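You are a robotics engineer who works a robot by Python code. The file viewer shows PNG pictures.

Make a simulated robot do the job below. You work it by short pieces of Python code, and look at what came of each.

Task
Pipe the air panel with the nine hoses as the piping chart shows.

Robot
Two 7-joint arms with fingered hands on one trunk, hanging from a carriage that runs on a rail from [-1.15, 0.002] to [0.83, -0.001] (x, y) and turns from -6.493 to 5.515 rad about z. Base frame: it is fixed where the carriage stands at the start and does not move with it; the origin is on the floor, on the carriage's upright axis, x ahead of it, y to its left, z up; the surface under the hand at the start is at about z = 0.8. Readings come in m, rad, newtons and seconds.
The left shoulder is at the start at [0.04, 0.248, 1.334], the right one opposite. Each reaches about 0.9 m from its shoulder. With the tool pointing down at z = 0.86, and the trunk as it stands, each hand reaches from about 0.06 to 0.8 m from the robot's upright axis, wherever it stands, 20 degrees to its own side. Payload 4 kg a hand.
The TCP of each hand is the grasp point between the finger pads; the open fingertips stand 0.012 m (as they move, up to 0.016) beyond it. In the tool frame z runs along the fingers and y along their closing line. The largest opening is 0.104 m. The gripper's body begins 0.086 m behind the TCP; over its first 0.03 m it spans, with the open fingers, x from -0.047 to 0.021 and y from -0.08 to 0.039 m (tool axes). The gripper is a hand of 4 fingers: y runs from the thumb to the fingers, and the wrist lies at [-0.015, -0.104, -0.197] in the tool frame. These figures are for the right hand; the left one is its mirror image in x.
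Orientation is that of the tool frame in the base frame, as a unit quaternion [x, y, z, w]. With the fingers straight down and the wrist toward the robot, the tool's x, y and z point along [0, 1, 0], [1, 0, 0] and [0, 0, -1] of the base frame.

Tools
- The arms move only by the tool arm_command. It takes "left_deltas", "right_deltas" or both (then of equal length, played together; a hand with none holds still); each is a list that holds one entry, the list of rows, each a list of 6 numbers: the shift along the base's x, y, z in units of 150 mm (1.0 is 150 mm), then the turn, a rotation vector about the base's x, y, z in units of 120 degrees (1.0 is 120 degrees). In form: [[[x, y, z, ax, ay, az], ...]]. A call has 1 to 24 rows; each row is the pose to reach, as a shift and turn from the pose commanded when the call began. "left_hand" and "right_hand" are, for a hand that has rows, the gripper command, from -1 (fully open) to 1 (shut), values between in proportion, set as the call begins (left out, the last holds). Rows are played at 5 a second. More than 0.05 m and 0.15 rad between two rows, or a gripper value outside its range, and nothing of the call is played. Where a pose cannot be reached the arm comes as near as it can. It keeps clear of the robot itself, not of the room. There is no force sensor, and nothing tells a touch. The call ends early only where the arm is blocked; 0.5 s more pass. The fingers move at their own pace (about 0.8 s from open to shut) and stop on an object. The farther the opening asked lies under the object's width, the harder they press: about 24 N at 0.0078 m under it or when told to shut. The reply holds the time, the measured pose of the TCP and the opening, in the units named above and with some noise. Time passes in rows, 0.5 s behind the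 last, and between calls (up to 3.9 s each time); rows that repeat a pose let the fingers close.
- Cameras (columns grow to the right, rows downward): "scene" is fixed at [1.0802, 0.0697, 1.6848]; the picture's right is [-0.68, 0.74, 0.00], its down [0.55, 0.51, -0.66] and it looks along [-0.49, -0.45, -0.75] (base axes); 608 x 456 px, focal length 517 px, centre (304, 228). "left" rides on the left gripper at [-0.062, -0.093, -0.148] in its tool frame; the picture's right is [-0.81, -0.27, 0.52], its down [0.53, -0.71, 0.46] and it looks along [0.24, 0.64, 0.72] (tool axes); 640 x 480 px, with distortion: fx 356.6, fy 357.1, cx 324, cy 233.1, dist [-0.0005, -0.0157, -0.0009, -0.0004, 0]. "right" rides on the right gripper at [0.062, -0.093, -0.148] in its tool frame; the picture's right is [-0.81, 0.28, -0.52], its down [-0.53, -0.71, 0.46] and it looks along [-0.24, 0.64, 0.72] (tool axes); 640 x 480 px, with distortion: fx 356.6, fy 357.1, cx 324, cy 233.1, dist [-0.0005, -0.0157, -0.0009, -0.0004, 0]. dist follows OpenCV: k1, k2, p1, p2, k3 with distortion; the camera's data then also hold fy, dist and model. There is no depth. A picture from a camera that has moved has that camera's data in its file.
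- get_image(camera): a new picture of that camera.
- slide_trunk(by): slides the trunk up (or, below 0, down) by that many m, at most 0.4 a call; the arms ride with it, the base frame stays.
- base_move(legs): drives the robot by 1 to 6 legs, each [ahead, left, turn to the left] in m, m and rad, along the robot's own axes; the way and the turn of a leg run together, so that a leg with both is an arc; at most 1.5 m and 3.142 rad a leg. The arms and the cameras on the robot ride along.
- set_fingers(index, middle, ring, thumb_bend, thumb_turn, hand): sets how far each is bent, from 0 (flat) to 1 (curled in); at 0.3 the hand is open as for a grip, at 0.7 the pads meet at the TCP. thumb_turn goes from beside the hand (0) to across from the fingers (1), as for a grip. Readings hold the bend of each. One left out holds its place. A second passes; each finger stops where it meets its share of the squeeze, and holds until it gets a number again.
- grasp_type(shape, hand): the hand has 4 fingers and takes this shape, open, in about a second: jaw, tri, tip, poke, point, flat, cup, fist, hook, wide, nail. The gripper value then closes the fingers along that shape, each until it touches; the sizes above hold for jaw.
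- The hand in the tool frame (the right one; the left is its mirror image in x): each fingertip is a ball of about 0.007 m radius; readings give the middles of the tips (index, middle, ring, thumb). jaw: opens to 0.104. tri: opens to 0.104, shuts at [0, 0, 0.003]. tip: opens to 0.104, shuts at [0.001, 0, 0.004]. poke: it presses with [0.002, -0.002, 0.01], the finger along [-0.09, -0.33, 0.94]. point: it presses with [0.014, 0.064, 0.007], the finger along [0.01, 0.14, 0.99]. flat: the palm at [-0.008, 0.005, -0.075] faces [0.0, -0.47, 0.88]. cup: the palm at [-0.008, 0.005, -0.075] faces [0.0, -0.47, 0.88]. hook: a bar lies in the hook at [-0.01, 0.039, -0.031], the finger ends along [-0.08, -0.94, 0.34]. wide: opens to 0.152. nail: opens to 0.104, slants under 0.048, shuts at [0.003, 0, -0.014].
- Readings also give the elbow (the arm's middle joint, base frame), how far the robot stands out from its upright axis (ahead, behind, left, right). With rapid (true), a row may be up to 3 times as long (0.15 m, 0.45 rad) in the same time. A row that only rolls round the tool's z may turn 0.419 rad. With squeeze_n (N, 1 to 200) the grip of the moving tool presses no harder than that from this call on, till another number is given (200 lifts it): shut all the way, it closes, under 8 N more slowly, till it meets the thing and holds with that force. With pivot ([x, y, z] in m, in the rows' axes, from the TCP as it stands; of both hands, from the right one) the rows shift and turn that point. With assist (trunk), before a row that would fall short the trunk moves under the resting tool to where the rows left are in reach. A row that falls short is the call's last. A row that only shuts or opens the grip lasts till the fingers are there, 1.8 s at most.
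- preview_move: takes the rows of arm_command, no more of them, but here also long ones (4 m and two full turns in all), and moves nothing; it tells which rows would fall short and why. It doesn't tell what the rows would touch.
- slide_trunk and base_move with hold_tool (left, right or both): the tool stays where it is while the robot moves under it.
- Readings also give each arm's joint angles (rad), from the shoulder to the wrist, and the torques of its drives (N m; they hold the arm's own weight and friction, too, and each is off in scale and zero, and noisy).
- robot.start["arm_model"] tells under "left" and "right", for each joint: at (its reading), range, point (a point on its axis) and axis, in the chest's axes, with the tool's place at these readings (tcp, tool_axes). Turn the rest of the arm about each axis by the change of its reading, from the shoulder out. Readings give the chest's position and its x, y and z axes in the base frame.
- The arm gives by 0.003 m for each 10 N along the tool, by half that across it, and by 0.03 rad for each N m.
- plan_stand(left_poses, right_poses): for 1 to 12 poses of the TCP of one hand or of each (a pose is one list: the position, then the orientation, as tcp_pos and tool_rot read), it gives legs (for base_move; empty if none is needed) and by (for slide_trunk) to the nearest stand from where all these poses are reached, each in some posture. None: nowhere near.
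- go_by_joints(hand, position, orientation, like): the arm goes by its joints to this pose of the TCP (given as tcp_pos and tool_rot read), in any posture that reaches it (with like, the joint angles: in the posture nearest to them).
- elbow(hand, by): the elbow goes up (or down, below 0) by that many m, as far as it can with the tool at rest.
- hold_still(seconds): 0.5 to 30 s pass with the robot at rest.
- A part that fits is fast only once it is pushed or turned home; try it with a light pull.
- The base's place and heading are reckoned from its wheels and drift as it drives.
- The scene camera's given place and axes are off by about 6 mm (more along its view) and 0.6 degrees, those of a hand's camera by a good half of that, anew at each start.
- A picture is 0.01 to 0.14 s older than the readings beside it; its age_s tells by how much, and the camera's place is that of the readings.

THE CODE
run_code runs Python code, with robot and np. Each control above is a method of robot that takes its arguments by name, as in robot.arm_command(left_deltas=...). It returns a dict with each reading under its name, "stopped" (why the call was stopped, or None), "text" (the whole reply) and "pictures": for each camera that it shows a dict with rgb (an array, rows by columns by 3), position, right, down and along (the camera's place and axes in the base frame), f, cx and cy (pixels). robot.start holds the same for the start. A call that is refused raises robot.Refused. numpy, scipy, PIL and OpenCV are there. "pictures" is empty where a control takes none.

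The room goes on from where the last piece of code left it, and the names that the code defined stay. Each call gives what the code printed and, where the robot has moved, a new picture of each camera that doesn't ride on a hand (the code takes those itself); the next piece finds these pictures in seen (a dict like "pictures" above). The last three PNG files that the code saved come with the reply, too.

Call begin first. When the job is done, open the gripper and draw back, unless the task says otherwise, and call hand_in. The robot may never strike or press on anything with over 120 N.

Request:
begin()

```text
The code runs in /workdir/runs/start0.
time: 0.0
left_tcp_pos: [0.382, -0.0667, 1.0821]
left_tool_rot: [0.707, 0.707, 0.001, 0.0]
left_opening: 0.1039
left_shape: jaw
left_bend: [0.3, 0.3, 0.3, 0.3, 0.97]
left_fingertips: [[-0.0053, 0.0574, 0.0038], [0.0112, 0.0597, 0.0036], [0.0283, 0.06, 0.0005], [0.0, -0.0596, 0.002]]
left_joint angles: [0.347, -0.127, -0.941, 2.108, -0.349, -2.005, 0.757]
left_joint torques: [6.47, -10.39, 2.06, 5.37, -0.36, 0.71, 0.05]
left_elbow: [0.1657, 0.1811, 1.0409]
right_tcp_pos: [0.4229, -0.4535, 1.1011]
right_tool_rot: [0.707, 0.707, 0.0, 0.0]
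right_opening: 0.1035
right_shape: jaw
right_bend: [0.3, 0.3, 0.3, 0.3, 0.97]
right_fingertips: [[0.0061, 0.0578, 0.0031], [-0.011, 0.0591, 0.0032], [-0.0278, 0.0581, -0.0002], [-0.0001, -0.0591, 0.0021]]
right_joint angles: [-0.052, 2.382, -0.56, 2.22, 1.082, -0.119, 1.157]
right_joint torques: [6.74, 9.71, 5.51, -2.73, -0.03, 0.35, 0.11]
right_elbow: [0.0763, -0.4827, 1.5572]
trunk travel left (down, up): [-0.456, 0.307]
robot x, y, heading: [0.0042, -0.0019, 0.003]
stands out: [0.498, 0.094, 0.311, 0.559]
chest position: [-0.0005, -0.0001, 1.3352]
chest axes: [[1.0, 0.0, 0.0], [0.0, 1.0, 0.0], [0.0, 0.0, 1.0]]
at 0 s; pictures: scene
```

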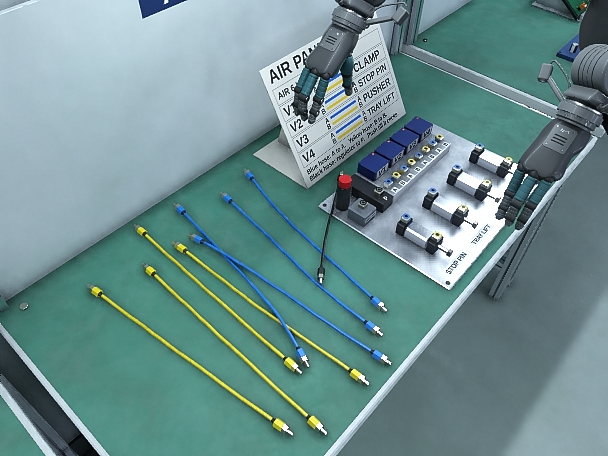

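```python
import pprint
from PIL import Image
import cv2
s=robot.start
print(s.keys())
for k,v in s.items():
    if k not in ('pictures','text'): print(k, v)
for c in ['scene','left','right']:
    r=robot.get_image(camera=c)
    p=r['pictures'][c]
    print(c,{k:v for k,v in p.items() if k!='rgb'})
    im=Image.fromarray(p['rgb'])
    if c=='scene': im=im.resize((1824,1368),Image.LANCZOS)
    im.save(f'{c}.png')
print(r.keys()); print(r['text'])
```

```text
dict_keys(['stopped', 'text', 'time', 'left_tcp_pos', 'left_tool_rot', 'left_opening', 'left_shape', 'left_bend', 'left_fingertips', 'left_joint angles', 'left_joint torques', 'left_elbow', 'right_tcp_pos', 'right_tool_rot', 'right_opening', 'right_shape', 'right_bend', 'right_fingertips', 'right_joint angles', 'right_joint torques', 'right_elbow', 'trunk travel left (down, up)', 'robot x, y, heading', 'stands out', 'chest position', 'chest axes', 'pictures', 'arm_model'])
stopped None
time 0.0
left_tcp_pos [0.382, -0.0667, 1.0821]
left_tool_rot [0.707, 0.707, 0.001, 0.0]
left_opening 0.1039
left_shape jaw
left_bend [0.3, 0.3, 0.3, 0.3, 0.97]
left_fingertips [[-0.0053, 0.0574, 0.0038], [0.0112, 0.0597, 0.0036], [0.0283, 0.06, 0.0005], [0.0, -0.0596, 0.002]]
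left_joint angles [0.347, -0.127, -0.941, 2.108, -0.349, -2.005, 0.757]
left_joint torques [6.47, -10.39, 2.06, 5.37, -0.36, 0.71, 0.05]
left_elbow [0.1657, 0.1811, 1.0409]
right_tcp_pos [0.4229, -0.4535, 1.1011]
right_tool_rot [0.707, 0.707, 0.0, 0.0]
right_opening 0.1035
right_shape jaw
right_bend [0.3, 0.3, 0.3, 0.3, 0.97]
right_fingertips [[0.0061, 0.0578, 0.0031], [-0.011, 0.0591, 0.0032], [-0.0278, 0.0581, -0.0002], [-0.0001, -0.0591, 0.0021]]
right_joint angles [-0.052, 2.382, -0.56, 2.22, 1.082, -0.119, 1.157]
right_joint torques [6.74, 9.71, 5.51, -2.73, -0.03, 0.35, 0.11]
right_elbow [0.0763, -0.4827, 1.5572]
trunk travel left (down, up) [-0.456, 0.307]
robot x, y, heading [0.0042, -0.0019, 0.003]
stands out [0.498, 0.094, 0.311, 0.559]
chest position [-0.0005, -0.0001, 1.3352]
chest axes [[1.0, 0.0, 0.0], [0.0, 1.0, 0.0], [0.0, 0.0, 1.0]]
arm_model {'left': {'at': [0.34662, -0.12776, -0.94073, 2.10801, -0.34854, -2.00469, 0.7573], 'range': [[-1.15192, 2.96706], [-0.40143, 2.56563], [-2.56563, 2.56563], [0.03491, 2.51327], [-2.86234, 2.86234], [-2.00713, 2.00713], [-3.00197, 3.00197]], 'point': [[0.04, 0.1765, 0.0], [0.04, 0.2483, 0.0], [0.0728, 0.2359, -0.0908], [0.1653, 0.1823, -0.2935], [0.2132, 0.0962, -0.2311], [0.2786, -0.0528, -0.056], [0.3117, -0.0528, -0.0999]], 'axis': [[0.0, -1.0, 0.0], [0.9405, 0.0, 0.3397], [-0.337, 0.1273, 0.9329], [-0.7854, -0.5845, -0.2039], [-0.2736, 0.6233, -0.7325], [-0.5485, -0.7268, -0.4135], [-0.6019, -0.0002, 0.7986]], 'slides': [False, False, False, False, False, False, False], 'tcp': [0.383, -0.0677, -0.2533], 'tool_axes': [[-0.0002, 1.0, 0.0001], [1.0, 0.0002, 0.0001], [0.0001, 0.0001, -1.0]]}, 'right': {'at': [-0.05184, 2.38272, -0.56112, 2.22058, 1.08263, -0.11798, 1.1568], 'range': [[-1.15192, 2.96706], [-0.40143, 2.56563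], [-2.56563, 2.56563], [0.03491, 2.51327], [-2.86234, 2.86234], [-2.00713, 2.00713], [-3.00197, 3.00197]], 'point': [[0.04, -0.1765, 0.0], [0.04, -0.2483, 0.0], [0.0437, -0.3152, 0.0706], [0.0776, -0.4834, 0.2226], [0.1654, -0.4952, 0.1467], [0.3173, -0.4692, -0.0361], [0.3504, -0.4691, -0.08]], 'axis': [[0.0, -1.0, 0.0], [-0.9987, 0.0, 0.0519], [0.0377, -0.6881, 0.7247], [0.5616, 0.6144, 0.5542], [0.6353, 0.1088, -0.7645], [0.7315, -0.402, 0.5507], [0.6018, 0.001, -0.7987]], 'slides': [False, False, False, False, False, False, False], 'tcp': [0.4217, -0.454, -0.2333], 'tool_axes': [[-0.0008, 1.0, 0.0006], [1.0, 0.0008, 0.0], [0.0, 0.0006, -1.0]]}}
scene {'position': array([1.0802, 0.0697, 1.6848]), 'right': array([-0.675 ,  0.7378,  0.    ]), 'down': array([ 0.552 ,  0.505 , -0.6636]), 'along': array([-0.4896, -0.4479, -0.7481]), 'f': 516.6, 'cx': 304.0, 'cy': 228.0, 'age_s': 0.056}
left {'position': array([ 0.2906, -0.1298,  1.2284]), 'right': array([-0.2742, -0.8103, -0.5179]), 'down': array([-0.7128,  0.5327, -0.4562]), 'along': array([ 0.6456,  0.2441, -0.7237]), 'f': 356.6, 'cx': 324.0, 'cy': 233.1, 'fy': 357.1, 'dist': array([-0.0005, -0.0157, -0.0009, -0.0004,  0.    ]), 'model': 'radial', 'age_s': 0.042}
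right {'position': array([ 0.3288, -0.3925,  1.2497]), 'right': array([ 0.2745, -0.8117,  0.5156]), 'down': array([-0.7131, -0.5316, -0.4572]), 'along': array([ 0.6451, -0.2422, -0.7247]), 'f': 356.6, 'cx': 324.0, 'cy': 233.1, 'fy': 357.1, 'dist': array([-0.0005, -0.0157, -0.0009, -0.0004,  0.    ]), 'model': 'radial', 'age_s': 0.035}
dict_keys(['stopped', 'text', 'taken', 'pictures'])
taken
at 0 s; pictures: scene.png, left.png, right.png
```

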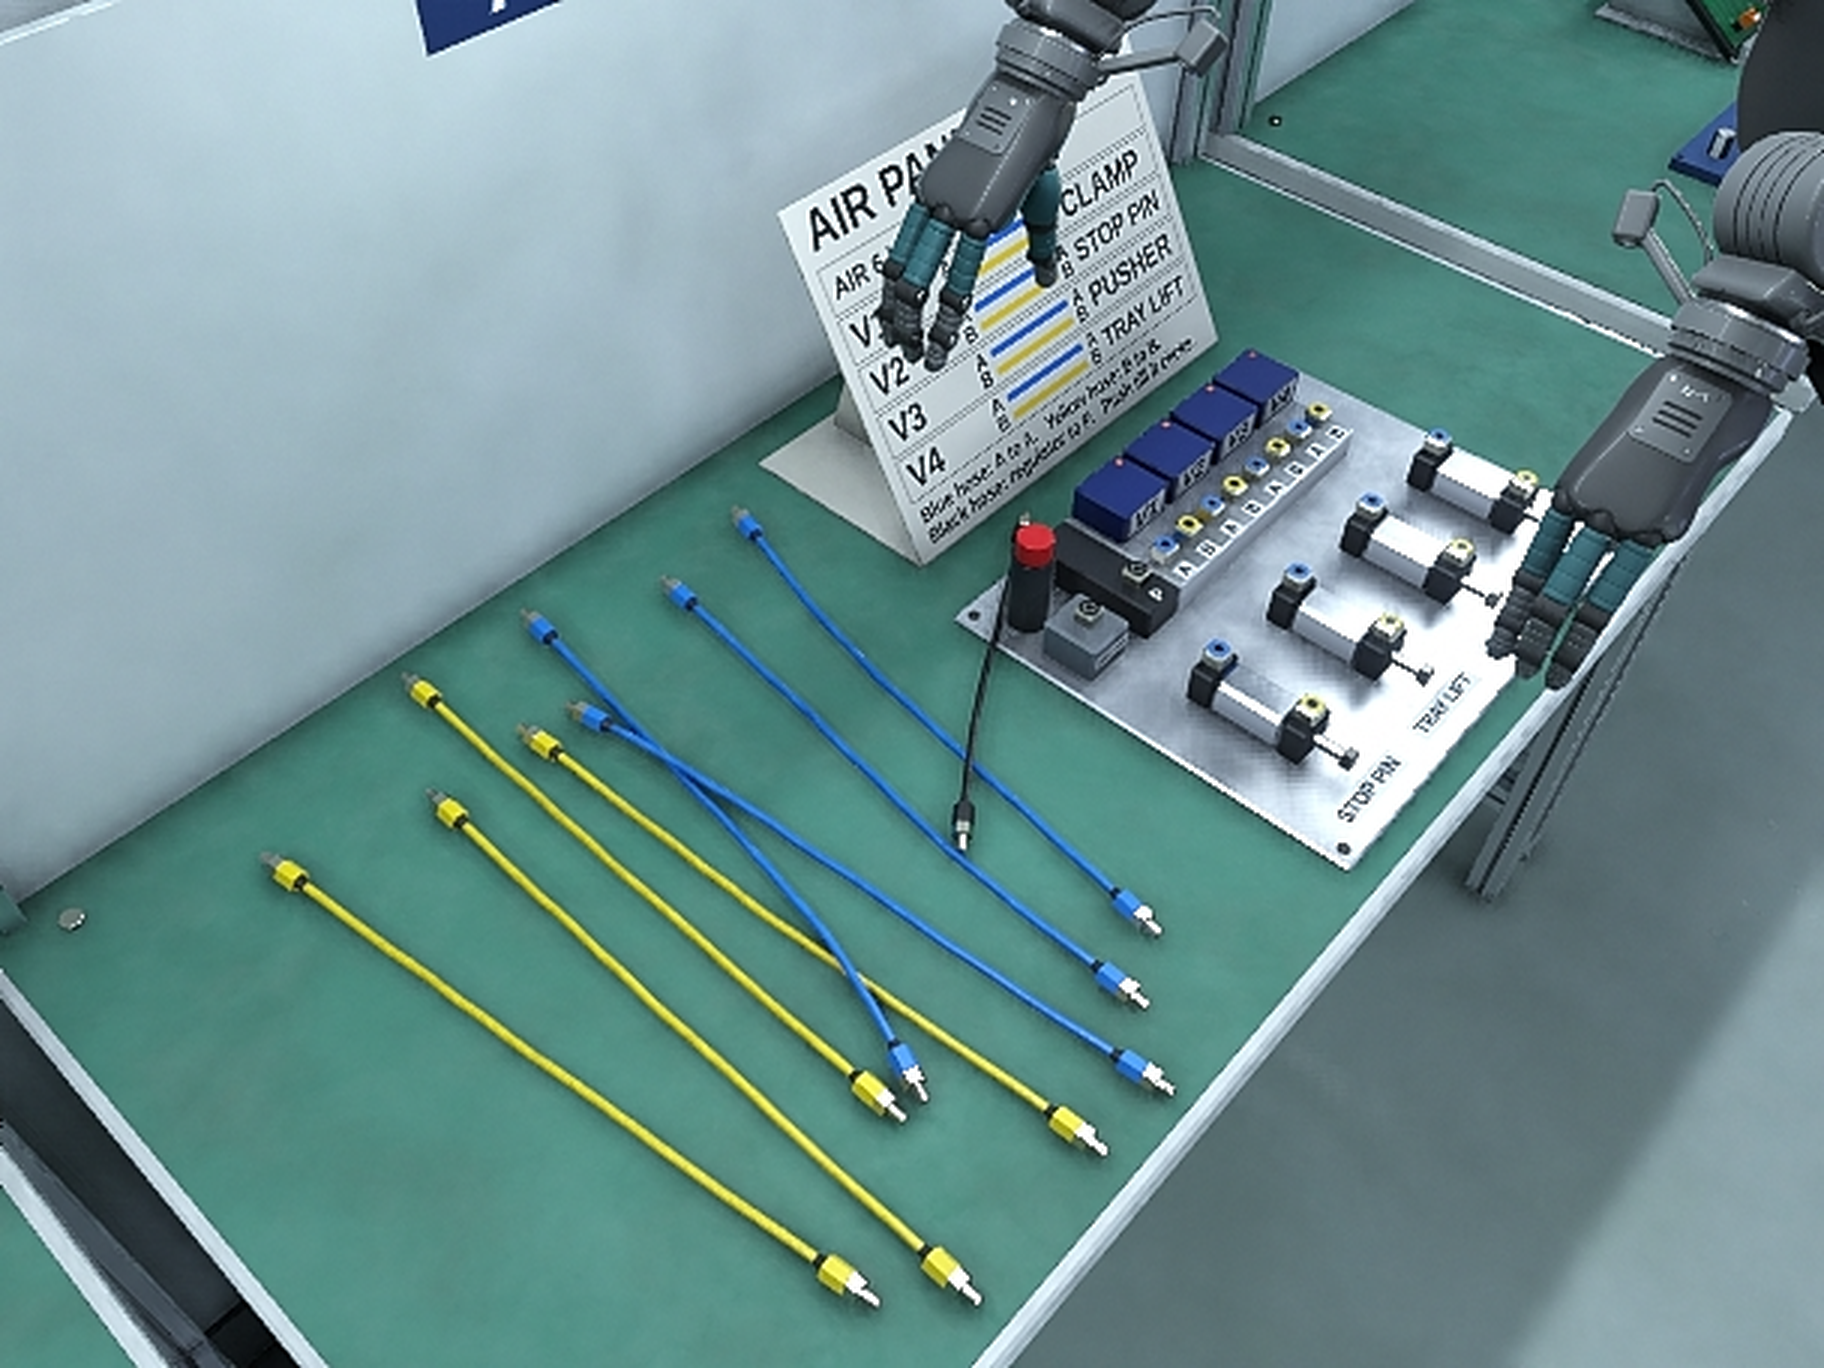

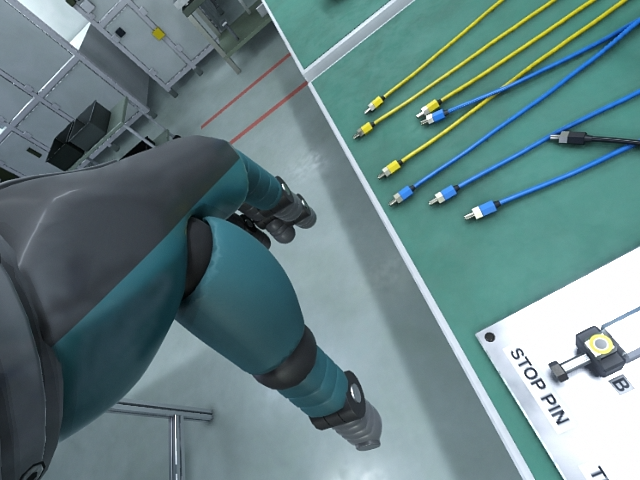

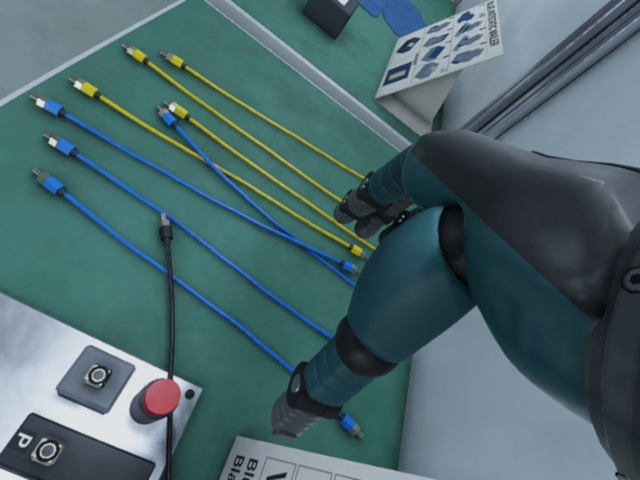

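```python
from scipy.spatial.transform import Rotation as Rot
import numpy as np, cv2, json, pickle
from PIL import Image, ImageDraw
np.set_printoptions(precision=4,suppress=True,linewidth=160)
def ray(p,u,v):
    fx=p['f']; fy=p.get('fy',fx)
    if 'dist' in p:
        K=np.array([[fx,0,p['cx']],[0,fy,p['cy']],[0,0,1]])
        x,y=cv2.undistortPoints(np.array([[[u,v]]],float),K,np.array(p['dist'],float))[0,0]
    else:
        x=(u-p['cx'])/fx; y=(v-p['cy'])/fy
    d=x*np.array(p['right'])+y*np.array(p['down'])+np.array(p['along'])
    return np.array(p['position']),d/np.linalg.norm(d)
def onz(p,u,v,z):
    o,d=ray(p,u,v); return o+d*(z-o[2])/d[2]
def proj(p,X):
    X=np.atleast_2d(X)-np.array(p['position'])
    R=np.array([p['right'],p['down'],p['along']])
    c=X@R.T
    x=c[:,0]/c[:,2]; y=c[:,1]/c[:,2]
    if 'dist' in p:
        k1,k2,p1,p2,k3=p['dist']; r2=x*x+y*y
        f=1+k1*r2+k2*r2*r2+k3*r2**3
        x,y=x*f+2*p1*x*y+p2*(r2+2*x*x), y*f+p1*(r2+2*y*y)+2*p2*x*y
    return np.squeeze(np.c_[p['f']*x+p['cx'],p.get('fy',p['f'])*y+p['cy']])
def tri(obs):
    A=np.zeros((3,3));b=np.zeros(3)
    for p,u,v in obs:
        o,d=ray(p,u,v); M=np.eye(3)-np.outer(d,d); A+=M; b+=M@o
    X=np.linalg.solve(A,b)
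    return X,[np.round(proj(p,X)-[u,v],1) for p,u,v in obs]
def pic(c):
    return robot.get_image(camera=c)['pictures'][c]
S0=pic('scene'); L0=pic('left'); R0=pic('right')
pts={'panel corner near':(1347,868),'panel corner L':(955,618),'panel far':(1310,370),'edge1':(975,1365),'edge2':(1520,720),'wall1':(20,900),'wall2':(840,375),
'b1 near':(1135,910),'b1 far':(748,527),'y4 near':(840,1275),'y4 far':(288,875),'chartL':(922,565),'chartR':(1220,345),'black':(963,820)}
for k,(u,v) in pts.items(): print(k,onz(S0,u/3-.33,v/3-.33,0.8))
print(tri([(S0,1135/3-.33,910/3-.33),(L0,487,209),(R0,52,185)]))
print(tri([(S0,963/3-.33,815/3-.33),(L0,575,138),(R0,166,231)]))
print(tri([(S0,1035/3-.33,538/3-.33),(R0,162,397)]))
print(tri([(S0,1090/3-.33,607/3-.33),(R0,97,376)]))
print(tri([(S0,1138/3-.33,570/3-.33),(R0,47,452)]))
print(tri([(S0,1313/3-.33,703/3-.33),(L0,600,344)]))
```

```text
panel corner near [ 0.4235 -0.1248  0.8   ]
panel corner L [ 0.4262 -0.4834  0.8   ]
panel far [-0.0376 -0.4519  0.8   ]
edge1 [ 0.8466 -0.0978  0.8   ]
edge2 [ 0.2204 -0.1013  0.8   ]
wall1 [ 1.0548 -0.7759  0.8   ]
wall2 [ 0.2632 -0.7695  0.8   ]
b1 near [ 0.5499 -0.212   0.8   ]
b1 far [ 0.4638 -0.6818  0.8   ]
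y4 near [ 0.8612 -0.1871  0.8   ]
y4 far [ 0.9205 -0.6594  0.8   ]
chartL [ 0.3992 -0.5433  0.8   ]
chartR [-0.013  -0.5361  0.8   ]
black [ 0.5716 -0.3476  0.8   ]
(array([ 0.5514, -0.2058,  0.8053]), [array([2.3, 0.8]), array([ 0.4, -2.1]), array([2.3, 1.6])])
(array([ 0.5729, -0.3394,  0.8081]), [array([2.6, 1.9]), array([ 1.5, -3.9]), array([1.6, 1.7])])
(array([ 0.3896, -0.4326,  0.8914]), [array([2. , 0.6]), array([ 5.9, -0.5])])
(array([ 0.3891, -0.3767,  0.8569]), [array([2.2, 0.3]), array([ 6.4, -0.7])])
(array([ 0.3268, -0.3778,  0.8504]), [array([2.2, 0.2]), array([ 7.5, -1.5])])
(array([ 0.3535, -0.2021,  0.8492]), [array([2.5, 1.5]), array([ 6.1, -4.6])])
at 0 s; pictures: none, as the robot has not moved
```

```python
import time,datetime
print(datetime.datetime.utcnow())
ST={}
def upd(r):
    global ST
    for k,v in r.items():
        if k not in('pictures',): ST[k]=v
    if r.get('stopped'): print('STOPPED',r['stopped'])
    return r
upd(robot.start)
r=upd(robot.slide_trunk(by=0.18)); print(r['text'])
for c in ['left','right']:
    p=pic(c); Image.fromarray(p['rgb']).save(f'{c}.png')
    globals()[c[0].upper()+'1']=p
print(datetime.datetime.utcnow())
```

```text
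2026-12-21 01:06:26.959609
time: 2.8
left_tcp_pos: [0.384, -0.0678, 1.2605]
left_tool_rot: [0.707, 0.707, 0.001, 0.0]
left_opening: 0.1039
left_shape: jaw
left_bend: [0.3, 0.3, 0.3, 0.3, 0.97]
left_fingertips: [[-0.0053, 0.0574, 0.0038], [0.0112, 0.0597, 0.0036], [0.0283, 0.06, 0.0005], [0.0, -0.0596, 0.002]]
left_joint angles: [0.347, -0.127, -0.941, 2.108, -0.349, -2.005, 0.757]
left_joint torques: [6.76, -10.73, 2.18, 5.53, -0.34, 0.61, 0.06]
left_elbow: [0.165, 0.183, 1.2172]
right_tcp_pos: [0.4217, -0.454, 1.2814]
right_tool_rot: [0.707, 0.707, 0.0, 0.0]
right_opening: 0.1035
right_shape: jaw
right_bend: [0.3, 0.3, 0.3, 0.3, 0.97]
right_fingertips: [[0.0061, 0.0578, 0.0031], [-0.011, 0.0591, 0.0032], [-0.0278, 0.0581, -0.0002], [-0.0001, -0.0591, 0.0021]]
right_joint angles: [-0.051, 2.381, -0.56, 2.22, 1.093, -0.12, 1.145]
right_joint torques: [6.42, 10.7, 5.86, -2.75, 0.04, 0.43, 0.11]
right_elbow: [0.0747, -0.487, 1.7379]
trunk travel left (down, up): [-0.636, 0.127]
robot x, y, heading: [0.0042, -0.0019, 0.003]
stands out: [0.498, 0.094, 0.311, 0.559]
chest position: [0.0004, -0.0008, 1.5131]
chest axes: [[1.0, 0.0, 0.0], [0.0, 1.0, 0.0], [0.0, 0.0, 1.0]]
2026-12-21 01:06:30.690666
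at 3 s; pictures: scene, left.png, right.png
```

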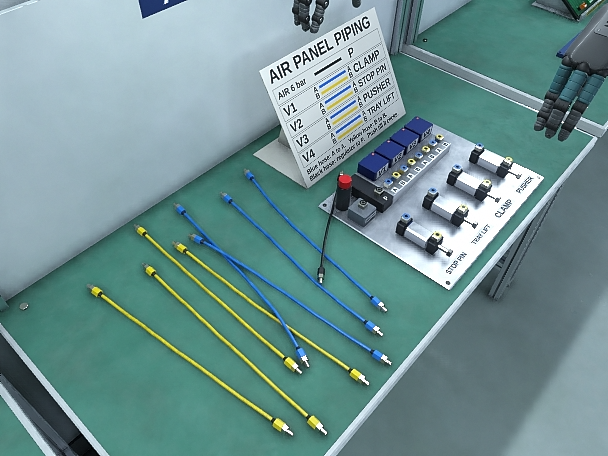

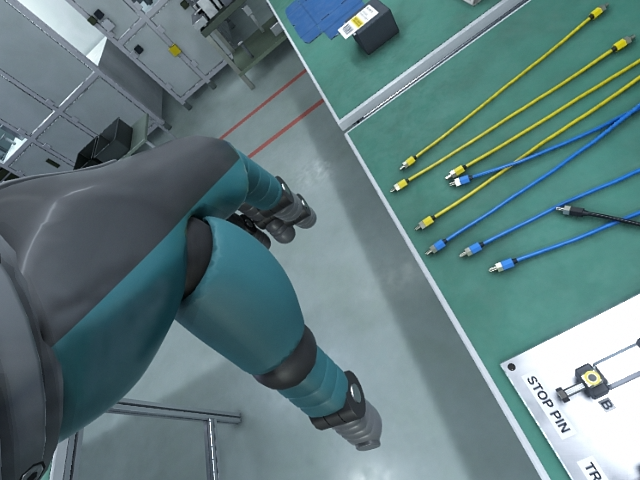

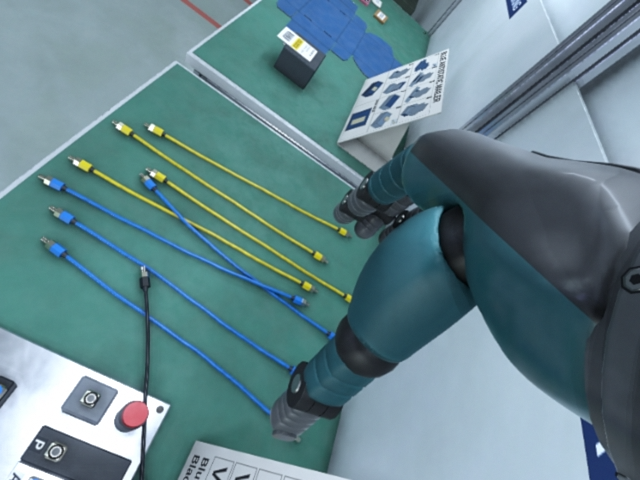

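```python
def pose(h): return np.array(ST[h+'_tcp_pos'],float), Rot.from_quat(ST[h+'_tool_rot'])
CMD={h:pose(h) for h in('left','right')}
def resync(h=None):
    for k in ([h] if h else ('left','right')): CMD[k]=pose(k)
def interp(p0,R0,wps,step=0.04,astep=0.13):
    out=[]
    for (p1,R1) in wps:
        p1=np.array(p1,float)
        rv=(R1*R0.inv()).as_rotvec()
        n=int(max(1,np.ceil(np.linalg.norm(p1-p0)/step-1e-9),np.ceil(np.linalg.norm(rv)/astep-1e-9)))
        for i in range(1,n+1):
            t=i/n; out.append((p0+(p1-p0)*t,Rot.from_rotvec(rv*t)*R0))
        p0,R0=p1,R1
    return out
def rows_from(c,seq):
    return [[float(x) for x in np.r_[(p-c[0])/0.15,(R*c[1].inv()).as_rotvec()/np.radians(120)]] for p,R in seq]
def play(seqs,grip=None,verbose=True,**kw):
    n=max(len(s) for s in seqs.values())
    seqs={h:list(s)+[s[-1]]*(n-len(s)) for h,s in seqs.items()}
    i=0
    while i<n:
        args=dict(kw)
        for h,s in seqs.items():
            args[h+'_deltas']=[rows_from(CMD[h],s[i:i+24])]
            if grip and h in grip and i==0: args[h+'_hand']=float(grip[h])
        r=upd(robot.arm_command(**args))
        bad=bool(r.get('stopped'))
        for h,s in seqs.items():
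            t=s[i:i+24][-1]; p,R=pose(h)
            e=np.linalg.norm(p-t[0]); ea=(R*t[1].inv()).magnitude()
            if bad or e>0.012 or ea>0.08:
                print('OFF',h,'err',p-t[0],round(ea,3)); bad=True
            CMD[h]=t
        if bad:
            print(r['text'][:600]); 
            for h in seqs: resync(h)
            return False
        i+=24
    if verbose:
        for h in seqs: print(h,pose(h)[0],'err',pose(h)[0]-CMD[h][0],'aerr',(pose(h)[1]*CMD[h][1].inv()).as_rotvec(),'open',ST[h+'_opening'],'q',ST[h+'_joint angles'])
    return True
def move(h,p=None,R=None,via=[],step=0.04,astep=0.13,grip=None,**kw):
    p=CMD[h][0] if p is None else np.array(p,float); R=CMD[h][1] if R is None else R
    return play({h:interp(*CMD[h],list(via)+[(p,R)],step,astep)},None if grip is None else {h:grip},**kw)
move('right',[0.38,-0.28,1.28])
r=upd(robot.base_move(legs=[[0,0,-np.pi/2]])); print(r['text']); resync()
for c in ['left','right']:
    p=pic(c); Image.fromarray(p['rgb']).save(f'{c}.png')
    globals()[c[0].upper()+'2']=p
```

```text
OFF right err [ 0.0129 -0.0472 -0.0012] 0.0
time: 4.2
left_tcp_pos: [0.384, -0.0679, 1.261]
left_tool_rot: [0.707, 0.707, 0.001, 0.0]
left_opening: 0.1039
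left_shape: jaw
left_bend: [0.3, 0.3, 0.3, 0.3, 0.97]
left_fingertips: [[-0.0053, 0.0574, 0.0038], [0.0112, 0.0597, 0.0036], [0.0283, 0.06, 0.0005], [0.0, -0.0596, 0.002]]
left_joint angles: [0.347, -0.129, -0.941, 2.108, -0.349, -2.005, 0.756]
left_joint torques: [6.39, -9.99, 2.17, 5.56, -0.31, 0.75, 0.1]
left_elbow: [0.1674, 0.1837, 1.2221]
right_tcp_pos: [0.3929, -0.3272, 1.2788]
right_tool_rot: [0.707, 0.707, 0.0, 0.0]
right_opening: 0.1035
right_shape: jaw
right_bend: [0.3, 0.3,
time: 8.3
left_tcp_pos: [-0.0642, -0.3836, 1.2606]
left_tool_rot: [1.0, 0.004, 0.0, 0.0]
left_opening: 0.1039
left_shape: jaw
left_bend: [0.3, 0.3, 0.3, 0.3, 0.97]
left_fingertips: [[-0.0053, 0.0574, 0.0038], [0.0112, 0.0597, 0.0036], [0.0283, 0.06, 0.0005], [0.0, -0.0596, 0.002]]
left_joint angles: [0.347, -0.129, -0.941, 2.108, -0.349, -2.007, 0.756]
left_joint torques: [6.28, -9.28, 1.89, 5.65, -0.31, 0.78, 0.05]
left_elbow: [0.1824, -0.1637, 1.2215]
right_tcp_pos: [-0.325, -0.3954, 1.2792]
right_tool_rot: [1.0, 0.003, 0.001, 0.0]
right_opening: 0.1035
right_shape: jaw
right_bend: [0.3, 0.3, 0.3, 0.3, 0.97]
right_fingertips: [[0.0061, 0.0578, 0.0031], [-0.011, 0.0591, 0.0032], [-0.0278, 0.0581, -0.0002], [-0.0001, -0.0591, 0.0021]]
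right_joint angles: [0.028, 2.115, -0.337, 2.513, 0.885, -0.644, 1.382]
right_joint torques: [5.91, 9.69, 7.29, -0.94, -0.29, 0.09, 0.03]
right_elbow: [-0.5327, -0.0673, 1.6767]
trunk travel left (down, up): [-0.636, 0.127]
robot x, y, heading: [-0.0019, 0.001, -1.561]
stands out: [0.469, 0.094, 0.311, 0.614]
chest position: [0.0003, -0.0008, 1.5133]
chest axes: [[0.0067, -1.0, 0.0], [1.0, 0.0067, -0.0001], [0.0001, 0.0, 1.0]]
at 8 s; pictures: scene, left.png, right.png
```

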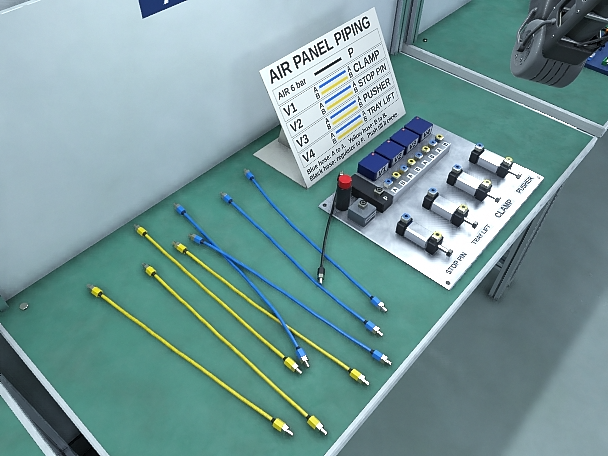

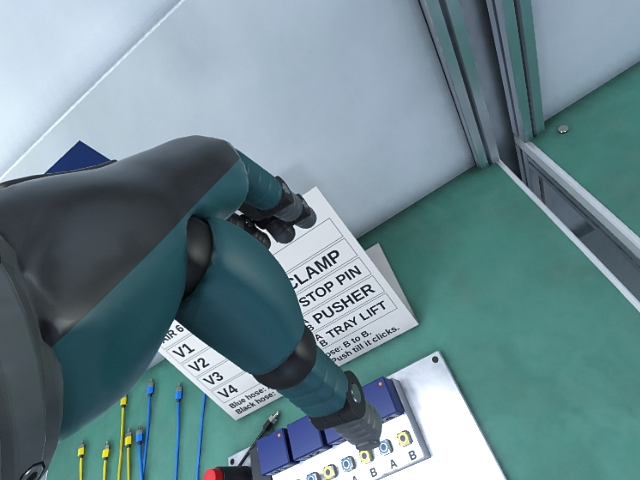

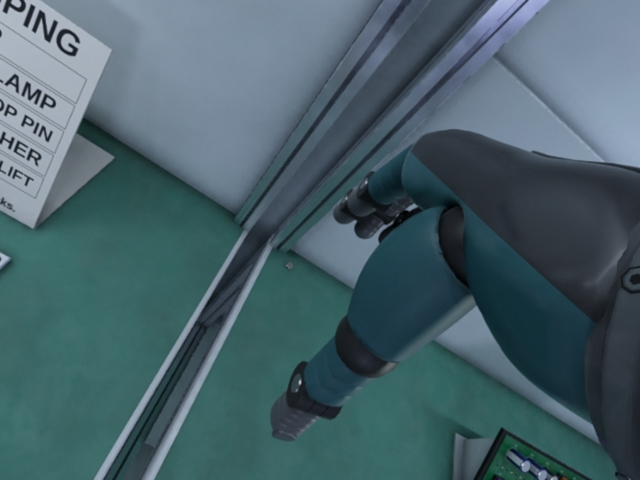

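```python
AM=robot.start['arm_model']
AMn={h:{k:np.array(v,float) for k,v in AM[h].items()} for h in AM}
for h in AMn:
    AMn[h]['axis']/=np.linalg.norm(AMn[h]['axis'],axis=1)[:,None]
    AMn[h]['R0']=Rot.from_matrix(AMn[h]['tool_axes'].T).as_matrix()
def rotm(a,t):
    K=np.array([[0,-a[2],a[1]],[a[2],0,-a[0]],[-a[1],a[0],0]])
    return np.eye(3)+np.sin(t)*K+(1-np.cos(t))*K@K
def fk_chest(h,q):
    m=AMn[h]; R=np.eye(3); t=np.zeros(3); P=[];A=[]
    for i in range(7):
        P.append(R@m['point'][i]+t); A.append(R@m['axis'][i])
        Ri=rotm(m['axis'][i],q[i]-m['at'][i]); ti=m['point'][i]-Ri@m['point'][i]
        t=R@ti+t; R=R@Ri
    return R@m['tcp']+t,R@m['R0'],np.array(P),np.array(A)
def chest():
    return np.array(ST['chest position']),np.array(ST['chest axes']).T
def fk(h,q=None,ch=None):
    q=ST[h+'_joint angles'] if q is None else q
    c,C=chest() if ch is None else ch
    p,R,P,A=fk_chest(h,q)
    return C@p+c,C@R,P@C.T+c,A@C.T
for i in range(5):
    r=upd(robot.hold_still(seconds=0.5))
    for h in('left','right'):
        p,R,P,A=fk(h)
        print(h,pose(h)[0],p,(Rot.from_matrix(R)*pose(h)[1].inv()).as_rotvec(),ST[h+'_joint angles'])
    print(ST['chest position'],ST['robot x, y, heading'])
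for i in range(4):
    p=pic('left'); print(p['position'],p['along'])
for h in AMn: print(h,fk_chest(h,np.zeros(7)))
```

```text
left [-0.0637 -0.3837  1.2606] [-0.0648 -0.3842  1.2605] [-0.0006 -0.0001 -0.0015] [0.347, -0.129, -0.941, 2.108, -0.349, -2.005, 0.756]
right [-0.3247 -0.3957  1.2792] [-0.3246 -0.3964  1.2789] [ 0.0001 -0.0006 -0.0012] [0.028, 2.115, -0.337, 2.513, 0.887, -0.646, 1.382]
[0.0004, -0.0008, 1.5133] [-0.0019, 0.001, -1.561]
left [-0.0638 -0.3837  1.2606] [-0.0648 -0.3842  1.2605] [-0.0006 -0.0001 -0.0016] [0.347, -0.129, -0.941, 2.108, -0.349, -2.005, 0.756]
right [-0.3247 -0.3956  1.2792] [-0.3246 -0.3964  1.2789] [ 0.0001 -0.0006 -0.0013] [0.028, 2.115, -0.337, 2.513, 0.887, -0.646, 1.382]
[0.0004, -0.0008, 1.5133] [-0.0019, 0.001, -1.561]
left [-0.0638 -0.3837  1.2606] [-0.0648 -0.3842  1.2605] [-0.0006 -0.0001 -0.0016] [0.347, -0.129, -0.941, 2.108, -0.349, -2.005, 0.756]
right [-0.3247 -0.3957  1.2793] [-0.3246 -0.3964  1.2789] [ 0.0001 -0.0006 -0.0013] [0.028, 2.115, -0.337, 2.513, 0.887, -0.646, 1.382]
[0.0004, -0.0008, 1.5133] [-0.0019, 0.001, -1.561]
left [-0.0638 -0.3837  1.2606] [-0.0648 -0.3842  1.2605] [-0.0006 -0.0001 -0.0016] [0.347, -0.129, -0.941, 2.108, -0.349, -2.005, 0.756]
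right [-0.3247 -0.3957  1.2793] [-0.3246 -0.3964  1.2789] [ 0.0001 -0.0006 -0.0013] [0.028, 2.115, -0.337, 2.513, 0.887, -0.646, 1.382]
[0.0004, -0.0008, 1.5133] [-0.0019, 0.001, -1.561]
left [-0.0638 -0.3837  1.2606] [-0.0648 -0.3842  1.2605] [-0.0006 -0.0001 -0.0016] [0.347, -0.129, -0.941, 2.108, -0.349, -2.005, 0.756]
right [-0.3247 -0.3957  1.2793] [-0.3246 -0.3964  1.2789] [ 0.0001 -0.0006 -0.0013] [0.028, 2.115, -0.337, 2.513, 0.887, -0.646, 1.382]
[0.0004, -0.0008, 1.5133] [-0.0019, 0.001, -1.561]
[-0.1275 -0.2918  1.4092] [ 0.2474 -0.6435 -0.7244]
[-0.1275 -0.2918  1.4092] [ 0.2474 -0.6435 -0.7244]
[-0.1275 -0.2918  1.4092] [ 0.2474 -0.6435 -0.7244]
[-0.1275 -0.2918  1.4092] [ 0.2474 -0.6435 -0.7244]
left (array([ 0.0047,  0.2334, -0.8963]), array([[-0.    ,  0.7987, -0.6017],
       [ 1.    ,  0.0001,  0.0001],
       [ 0.0001, -0.6017, -0.7987]]), array([[ 0.04  ,  0.1765,  0.    ],
       [ 0.04  ,  0.2483,  0.    ],
       [ 0.04  ,  0.2483, -0.0973],
       [ 0.0708,  0.2483, -0.3244],
       [ 0.04  ,  0.2483, -0.4369],
       [ 0.04  ,  0.2483, -0.6759],
       [ 0.0401,  0.2483, -0.7309]]), array([[ 0.    , -1.    ,  0.    ],
       [ 1.    ,  0.    , -0.    ],
       [-0.    , -0.0001,  1.    ],
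       [ 0.0001, -1.    , -0.0001],
       [-0.0001,  0.    ,  1.    ],
       [ 0.    , -1.    , -0.    ],
       [-0.0001, -0.0001,  1.    ]]))
right (array([ 0.0046, -0.2334, -0.8964]), array([[ 0.0001,  0.7986, -0.6019],
       [ 1.    , -0.    ,  0.    ],
       [ 0.    , -0.6019, -0.7986]]), array([[ 0.04  , -0.1765,  0.    ],
       [ 0.04  , -0.2483,  0.    ],
       [ 0.04  , -0.2484, -0.0973],
       [ 0.0707, -0.2483, -0.3245],
       [ 0.0399, -0.2483, -0.437 ],
       [ 0.0399, -0.2483, -0.6761],
       [ 0.0399, -0.2483, -0.7311]]), array([[ 0.    , -1.    ,  0.    ],
       [-1.    ,  0.    ,  0.0001],
       [-0.    , -0.    , -1.    ],
       [-0.0001, -1.    ,  0.    ],
       [-0.0001,  0.    , -1.    ],
       [-0.0001, -1.    , -0.    ],
       [-0.0002,  0.    , -1.    ]]))
at 11 s; pictures: scene
```

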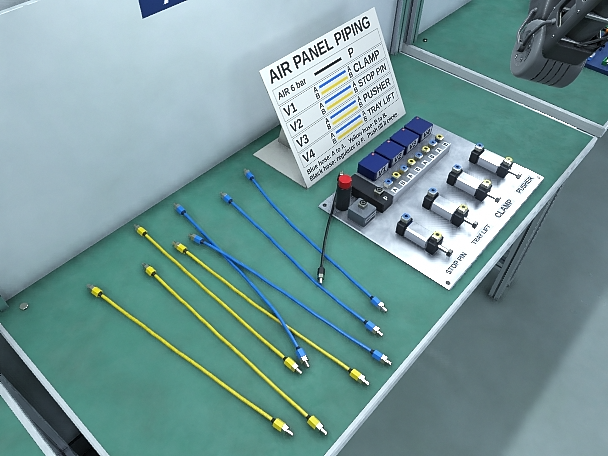

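```python
from scipy.optimize import least_squares
def ik(h,p,R,q0=None,ch=None,iters=150,margin=0.03,nullw=0.0):
    m=AMn[h]; lo=m['range'][:,0]+margin; hi=m['range'][:,1]-margin
    q=np.clip(np.array(ST[h+'_joint angles'] if q0 is None else q0,float),lo,hi)
    c,C=chest() if ch is None else ch
    pt=C.T@(np.array(p)-c); Rt=C.T@(R.as_matrix() if hasattr(R,'as_matrix') else R)
    mid=(lo+hi)/2; hw=(hi-lo)/2
    for it in range(iters):
        pp,RR,P,A=fk_chest(h,q)
        e=np.r_[pt-pp,0.3*Rot.from_matrix(Rt@RR.T).as_rotvec()]
        J=np.r_[np.cross(A,pp-P).T,0.3*A.T]
        n=np.linalg.norm(e)
        if n<1e-5 and (nullw==0 or it>60): break
        if n>0.1: e=e*0.1/n
        free=np.ones(7,bool)
        for k in range(3):
            Jf=J*free
            Ji=Jf.T@np.linalg.inv(Jf@Jf.T+1e-4*np.eye(6))
            dq=Ji@e
            if nullw and it<60:
                g=-nullw*((q-mid)/hw)**5*free
                dq+=g-Ji@(Jf@g)
            hit=((q+dq<lo)&(q<=lo+1e-9))|((q+dq>hi)&(q>=hi-1e-9))
            if not (hit&free).any(): break
            free&=~hit
        q=np.clip(q+dq,lo,hi)
    pp,RR,P,A=fk_chest(h,q)
    err=np.linalg.norm(np.r_[pt-pp,0.3*Rot.from_matrix(Rt@RR.T).as_rotvec()])
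    return q,err
def jmargin(h,q):
    m=AMn[h]['range']; return np.minimum(q-m[:,0],m[:,1]-q)
r=upd(robot.base_move(legs=[[0,0.35,0]])); print(r['text']); resync()
for c in ['left','right']:
    p=pic(c); Image.fromarray(p['rgb']).save(f'{c}.png')
    globals()[c[0].upper()+'3']=p
```

```text
time: 13.3
left_tcp_pos: [0.2804, -0.3829, 1.2614]
left_tool_rot: [1.0, 0.003, 0.0, 0.0]
left_opening: 0.1039
left_shape: jaw
left_bend: [0.3, 0.3, 0.3, 0.3, 0.97]
left_fingertips: [[-0.0053, 0.0574, 0.0038], [0.0112, 0.0597, 0.0036], [0.0283, 0.06, 0.0005], [0.0, -0.0596, 0.002]]
left_joint angles: [0.347, -0.129, -0.941, 2.108, -0.349, -2.005, 0.756]
left_joint torques: [6.96, -10.19, 1.89, 5.15, -0.37, 0.64, 0.07]
left_elbow: [0.533, -0.1637, 1.2183]
right_tcp_pos: [0.0201, -0.3948, 1.2789]
right_tool_rot: [1.0, 0.003, 0.0, 0.0]
right_opening: 0.1035
right_shape: jaw
right_bend: [0.3, 0.3, 0.3, 0.3, 0.97]
right_fingertips: [[0.0061, 0.0578, 0.0031], [-0.011, 0.0591, 0.0032], [-0.0278, 0.0581, -0.0002], [-0.0001, -0.0591, 0.0021]]
right_joint angles: [0.028, 2.115, -0.337, 2.513, 0.887, -0.646, 1.382]
right_joint torques: [6.57, 9.23, 7.07, -0.98, -0.37, 0.22, 0.07]
right_elbow: [-0.1833, -0.0694, 1.6755]
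trunk travel left (down, up): [-0.636, 0.127]
robot x, y, heading: [0.3495, 0.002, -1.564]
stands out: [0.469, 0.094, 0.312, 0.614]
chest position: [0.3461, -0.0002, 1.5137]
chest axes: [[0.0046, -1.0, 0.0], [1.0, 0.0046, 0.0001], [-0.0001, 0.0, 1.0]]
at 13 s; pictures: scene, left.png, right.png
```

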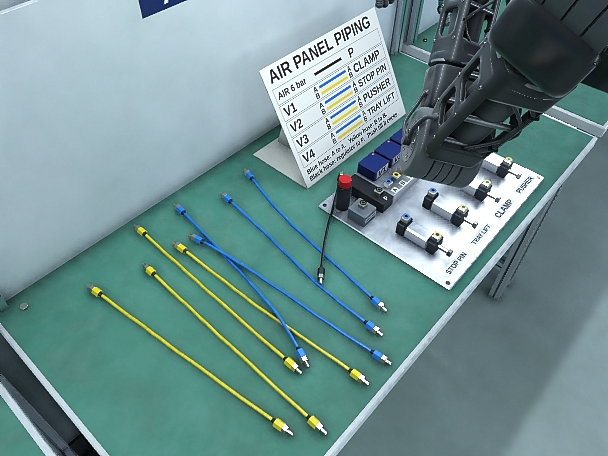

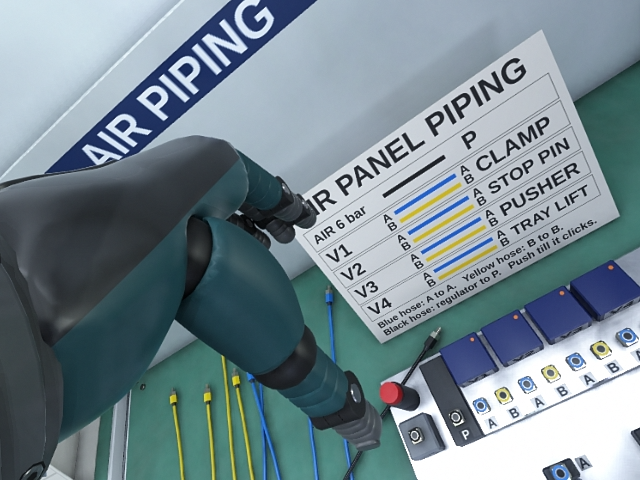

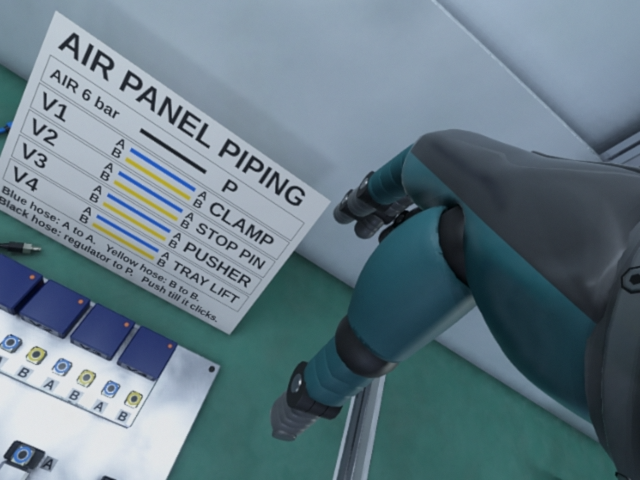

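```python
def Rdown(yaw=0,pitch=0):
    # tool down, fingers' y toward -Y of the world; pitch>0 tilts the tool z back toward the robot
    return Rot.from_euler('z',yaw,degrees=True)*Rot.from_euler('x',pitch,degrees=True)*Rot.from_quat([1,0,0,0])
print(Rdown(0,10).as_matrix())
for h,p in (('right',[0.10,-0.33,0.96]),('left',[0.62,-0.28,0.93])):
    q,e=ik(h,p,Rdown(0,10)); print(h,q,e,jmargin(h,q).min())
    pv=robot.preview_move(**{h+'_deltas':[rows_from(CMD[h],interp(*CMD[h],[(p,Rdown(0,10))],0.05,0.15))]})
    print(pv['text'])
```

```text
[[ 1.      0.      0.    ]
 [ 0.     -0.9848  0.1736]
 [ 0.     -0.1736 -0.9848]]
right [ 0.1881  1.0721 -1.1311  2.0419  0.1296 -0.9571  1.2935] 7.849424052155358e-07 0.47136451576370764
every row is in reach
right fingertips at the last pose, as now bent (base frame): [[0.106, -0.387, 0.947], [0.089, -0.388, 0.946], [0.072, -0.388, 0.95], [0.1, -0.272, 0.969]]
left [-0.4382  0.8782 -0.514   2.0235  0.0333 -0.8543  0.9552] 2.1297511606125893e-06 0.4897696300573742
every row is in reach
left fingertips at the last pose, as now bent (base frame): [[0.613, -0.337, 0.917], [0.63, -0.338, 0.916], [0.647, -0.34, 0.919], [0.62, -0.222, 0.938]]
at 13 s; pictures: scene
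```

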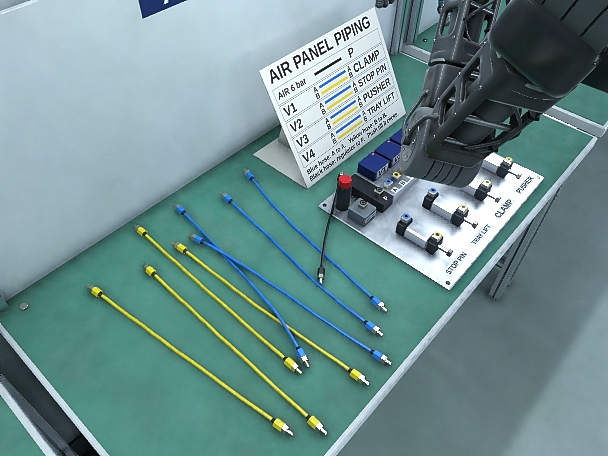

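```python
PICS=[]
def snap(c,save=True,name=None,scale=2):
    p=pic(c); p['tcp']={h:(pose(h)[0].copy(),pose(h)[1].as_quat()) for h in('left','right')}
    p['cmd']={h:(CMD[h][0].copy(),CMD[h][1].as_quat()) for h in('left','right')}
    p['cam']=c; p['id']=len(PICS); p['q']={h:list(ST[h+'_joint angles']) for h in('left','right')}; p['chest']=chest()
    PICS.append(p)
    if save:
        im=Image.fromarray(p['rgb'])
        if scale!=1: im=im.resize((im.width*scale,im.height*scale),Image.BICUBIC)
        im.save(name or f'{c}.png')
    print('pic',p['id'],c)
    return p
def crop(p,u,v,w=80,h=None,s=8,name='crop.png',marks=None,save=True,grid=True):
    h=h or w; u0=int(round(u-w/2)); v0=int(round(v-h/2))
    im=Image.fromarray(p['rgb']).crop((u0,v0,u0+w,v0+h)).resize((w*s,h*s),Image.BICUBIC)
    d=ImageDraw.Draw(im)
    if grid:
        st=10 if w<=160 else 20
        for x in range((u0//st+1)*st,u0+w,st): d.line([((x-u0+.5)*s,0),((x-u0+.5)*s,6)],fill=(255,0,0)); d.text(((x-u0+.5)*s-8,7),str(x),fill=(255,0,0))
        for y in range((v0//st+1)*st,v0+h,st): d.line([(0,(y-v0+.5)*s),(6,(y-v0+.5)*s)],fill=(255,0,0)); d.text((8,(y-v0+.5)*s-5),str(y),fill=(255,0,0))
    if marks is not None:
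        for m in marks:
            x,y=(m[0]-u0+.5)*s,(m[1]-v0+.5)*s; d.ellipse([x-2,y-2,x+2,y+2],fill=(255,0,255))
    if save: im.save(name)
    return im
play({'left':interp(*CMD['left'],[([0.60,-0.33,1.15],Rdown(0,10)),([0.62,-0.24,0.89],Rdown(0,10))]),'right':interp(*CMD['right'],[([0.10,-0.33,0.96],Rdown(0,10))])})
a=snap('left'); b=snap('right')
```

```text
OFF left err [-0.1015 -0.1072  0.2885] 0.041
OFF right err [-0.0166 -0.0114  0.0734] 0.043
time: 15.6
left_tcp_pos: [0.5185, -0.3472, 1.1785]
left_tool_rot: [0.998, 0.0, -0.002, -0.067]
left_opening: 0.1039
left_shape: jaw
left_bend: [0.3, 0.3, 0.3, 0.3, 0.97]
left_fingertips: [[-0.0053, 0.0574, 0.0038], [0.0112, 0.0597, 0.0036], [0.0283, 0.06, 0.0005], [0.0, -0.0596, 0.002]]
left_joint angles: [-0.117, 0.485, -0.394, 2.51, 0.126, -1.74, 0.623]
left_joint torques: [4.2, 3.12, 2.75, 5.62, -0.34, 0.54, 0.11]
left_elbow: [0.7361, -0.033, 1.2208]
left hand out of reach, approached as far as the arm can: row 7 (row 7: joint 4 at its end (1 is at the shoulder); short by 0.01 m and 0.0 rad
pic 0 left
pic 1 right
at 16 s; pictures: scene, left.png, right.png
```

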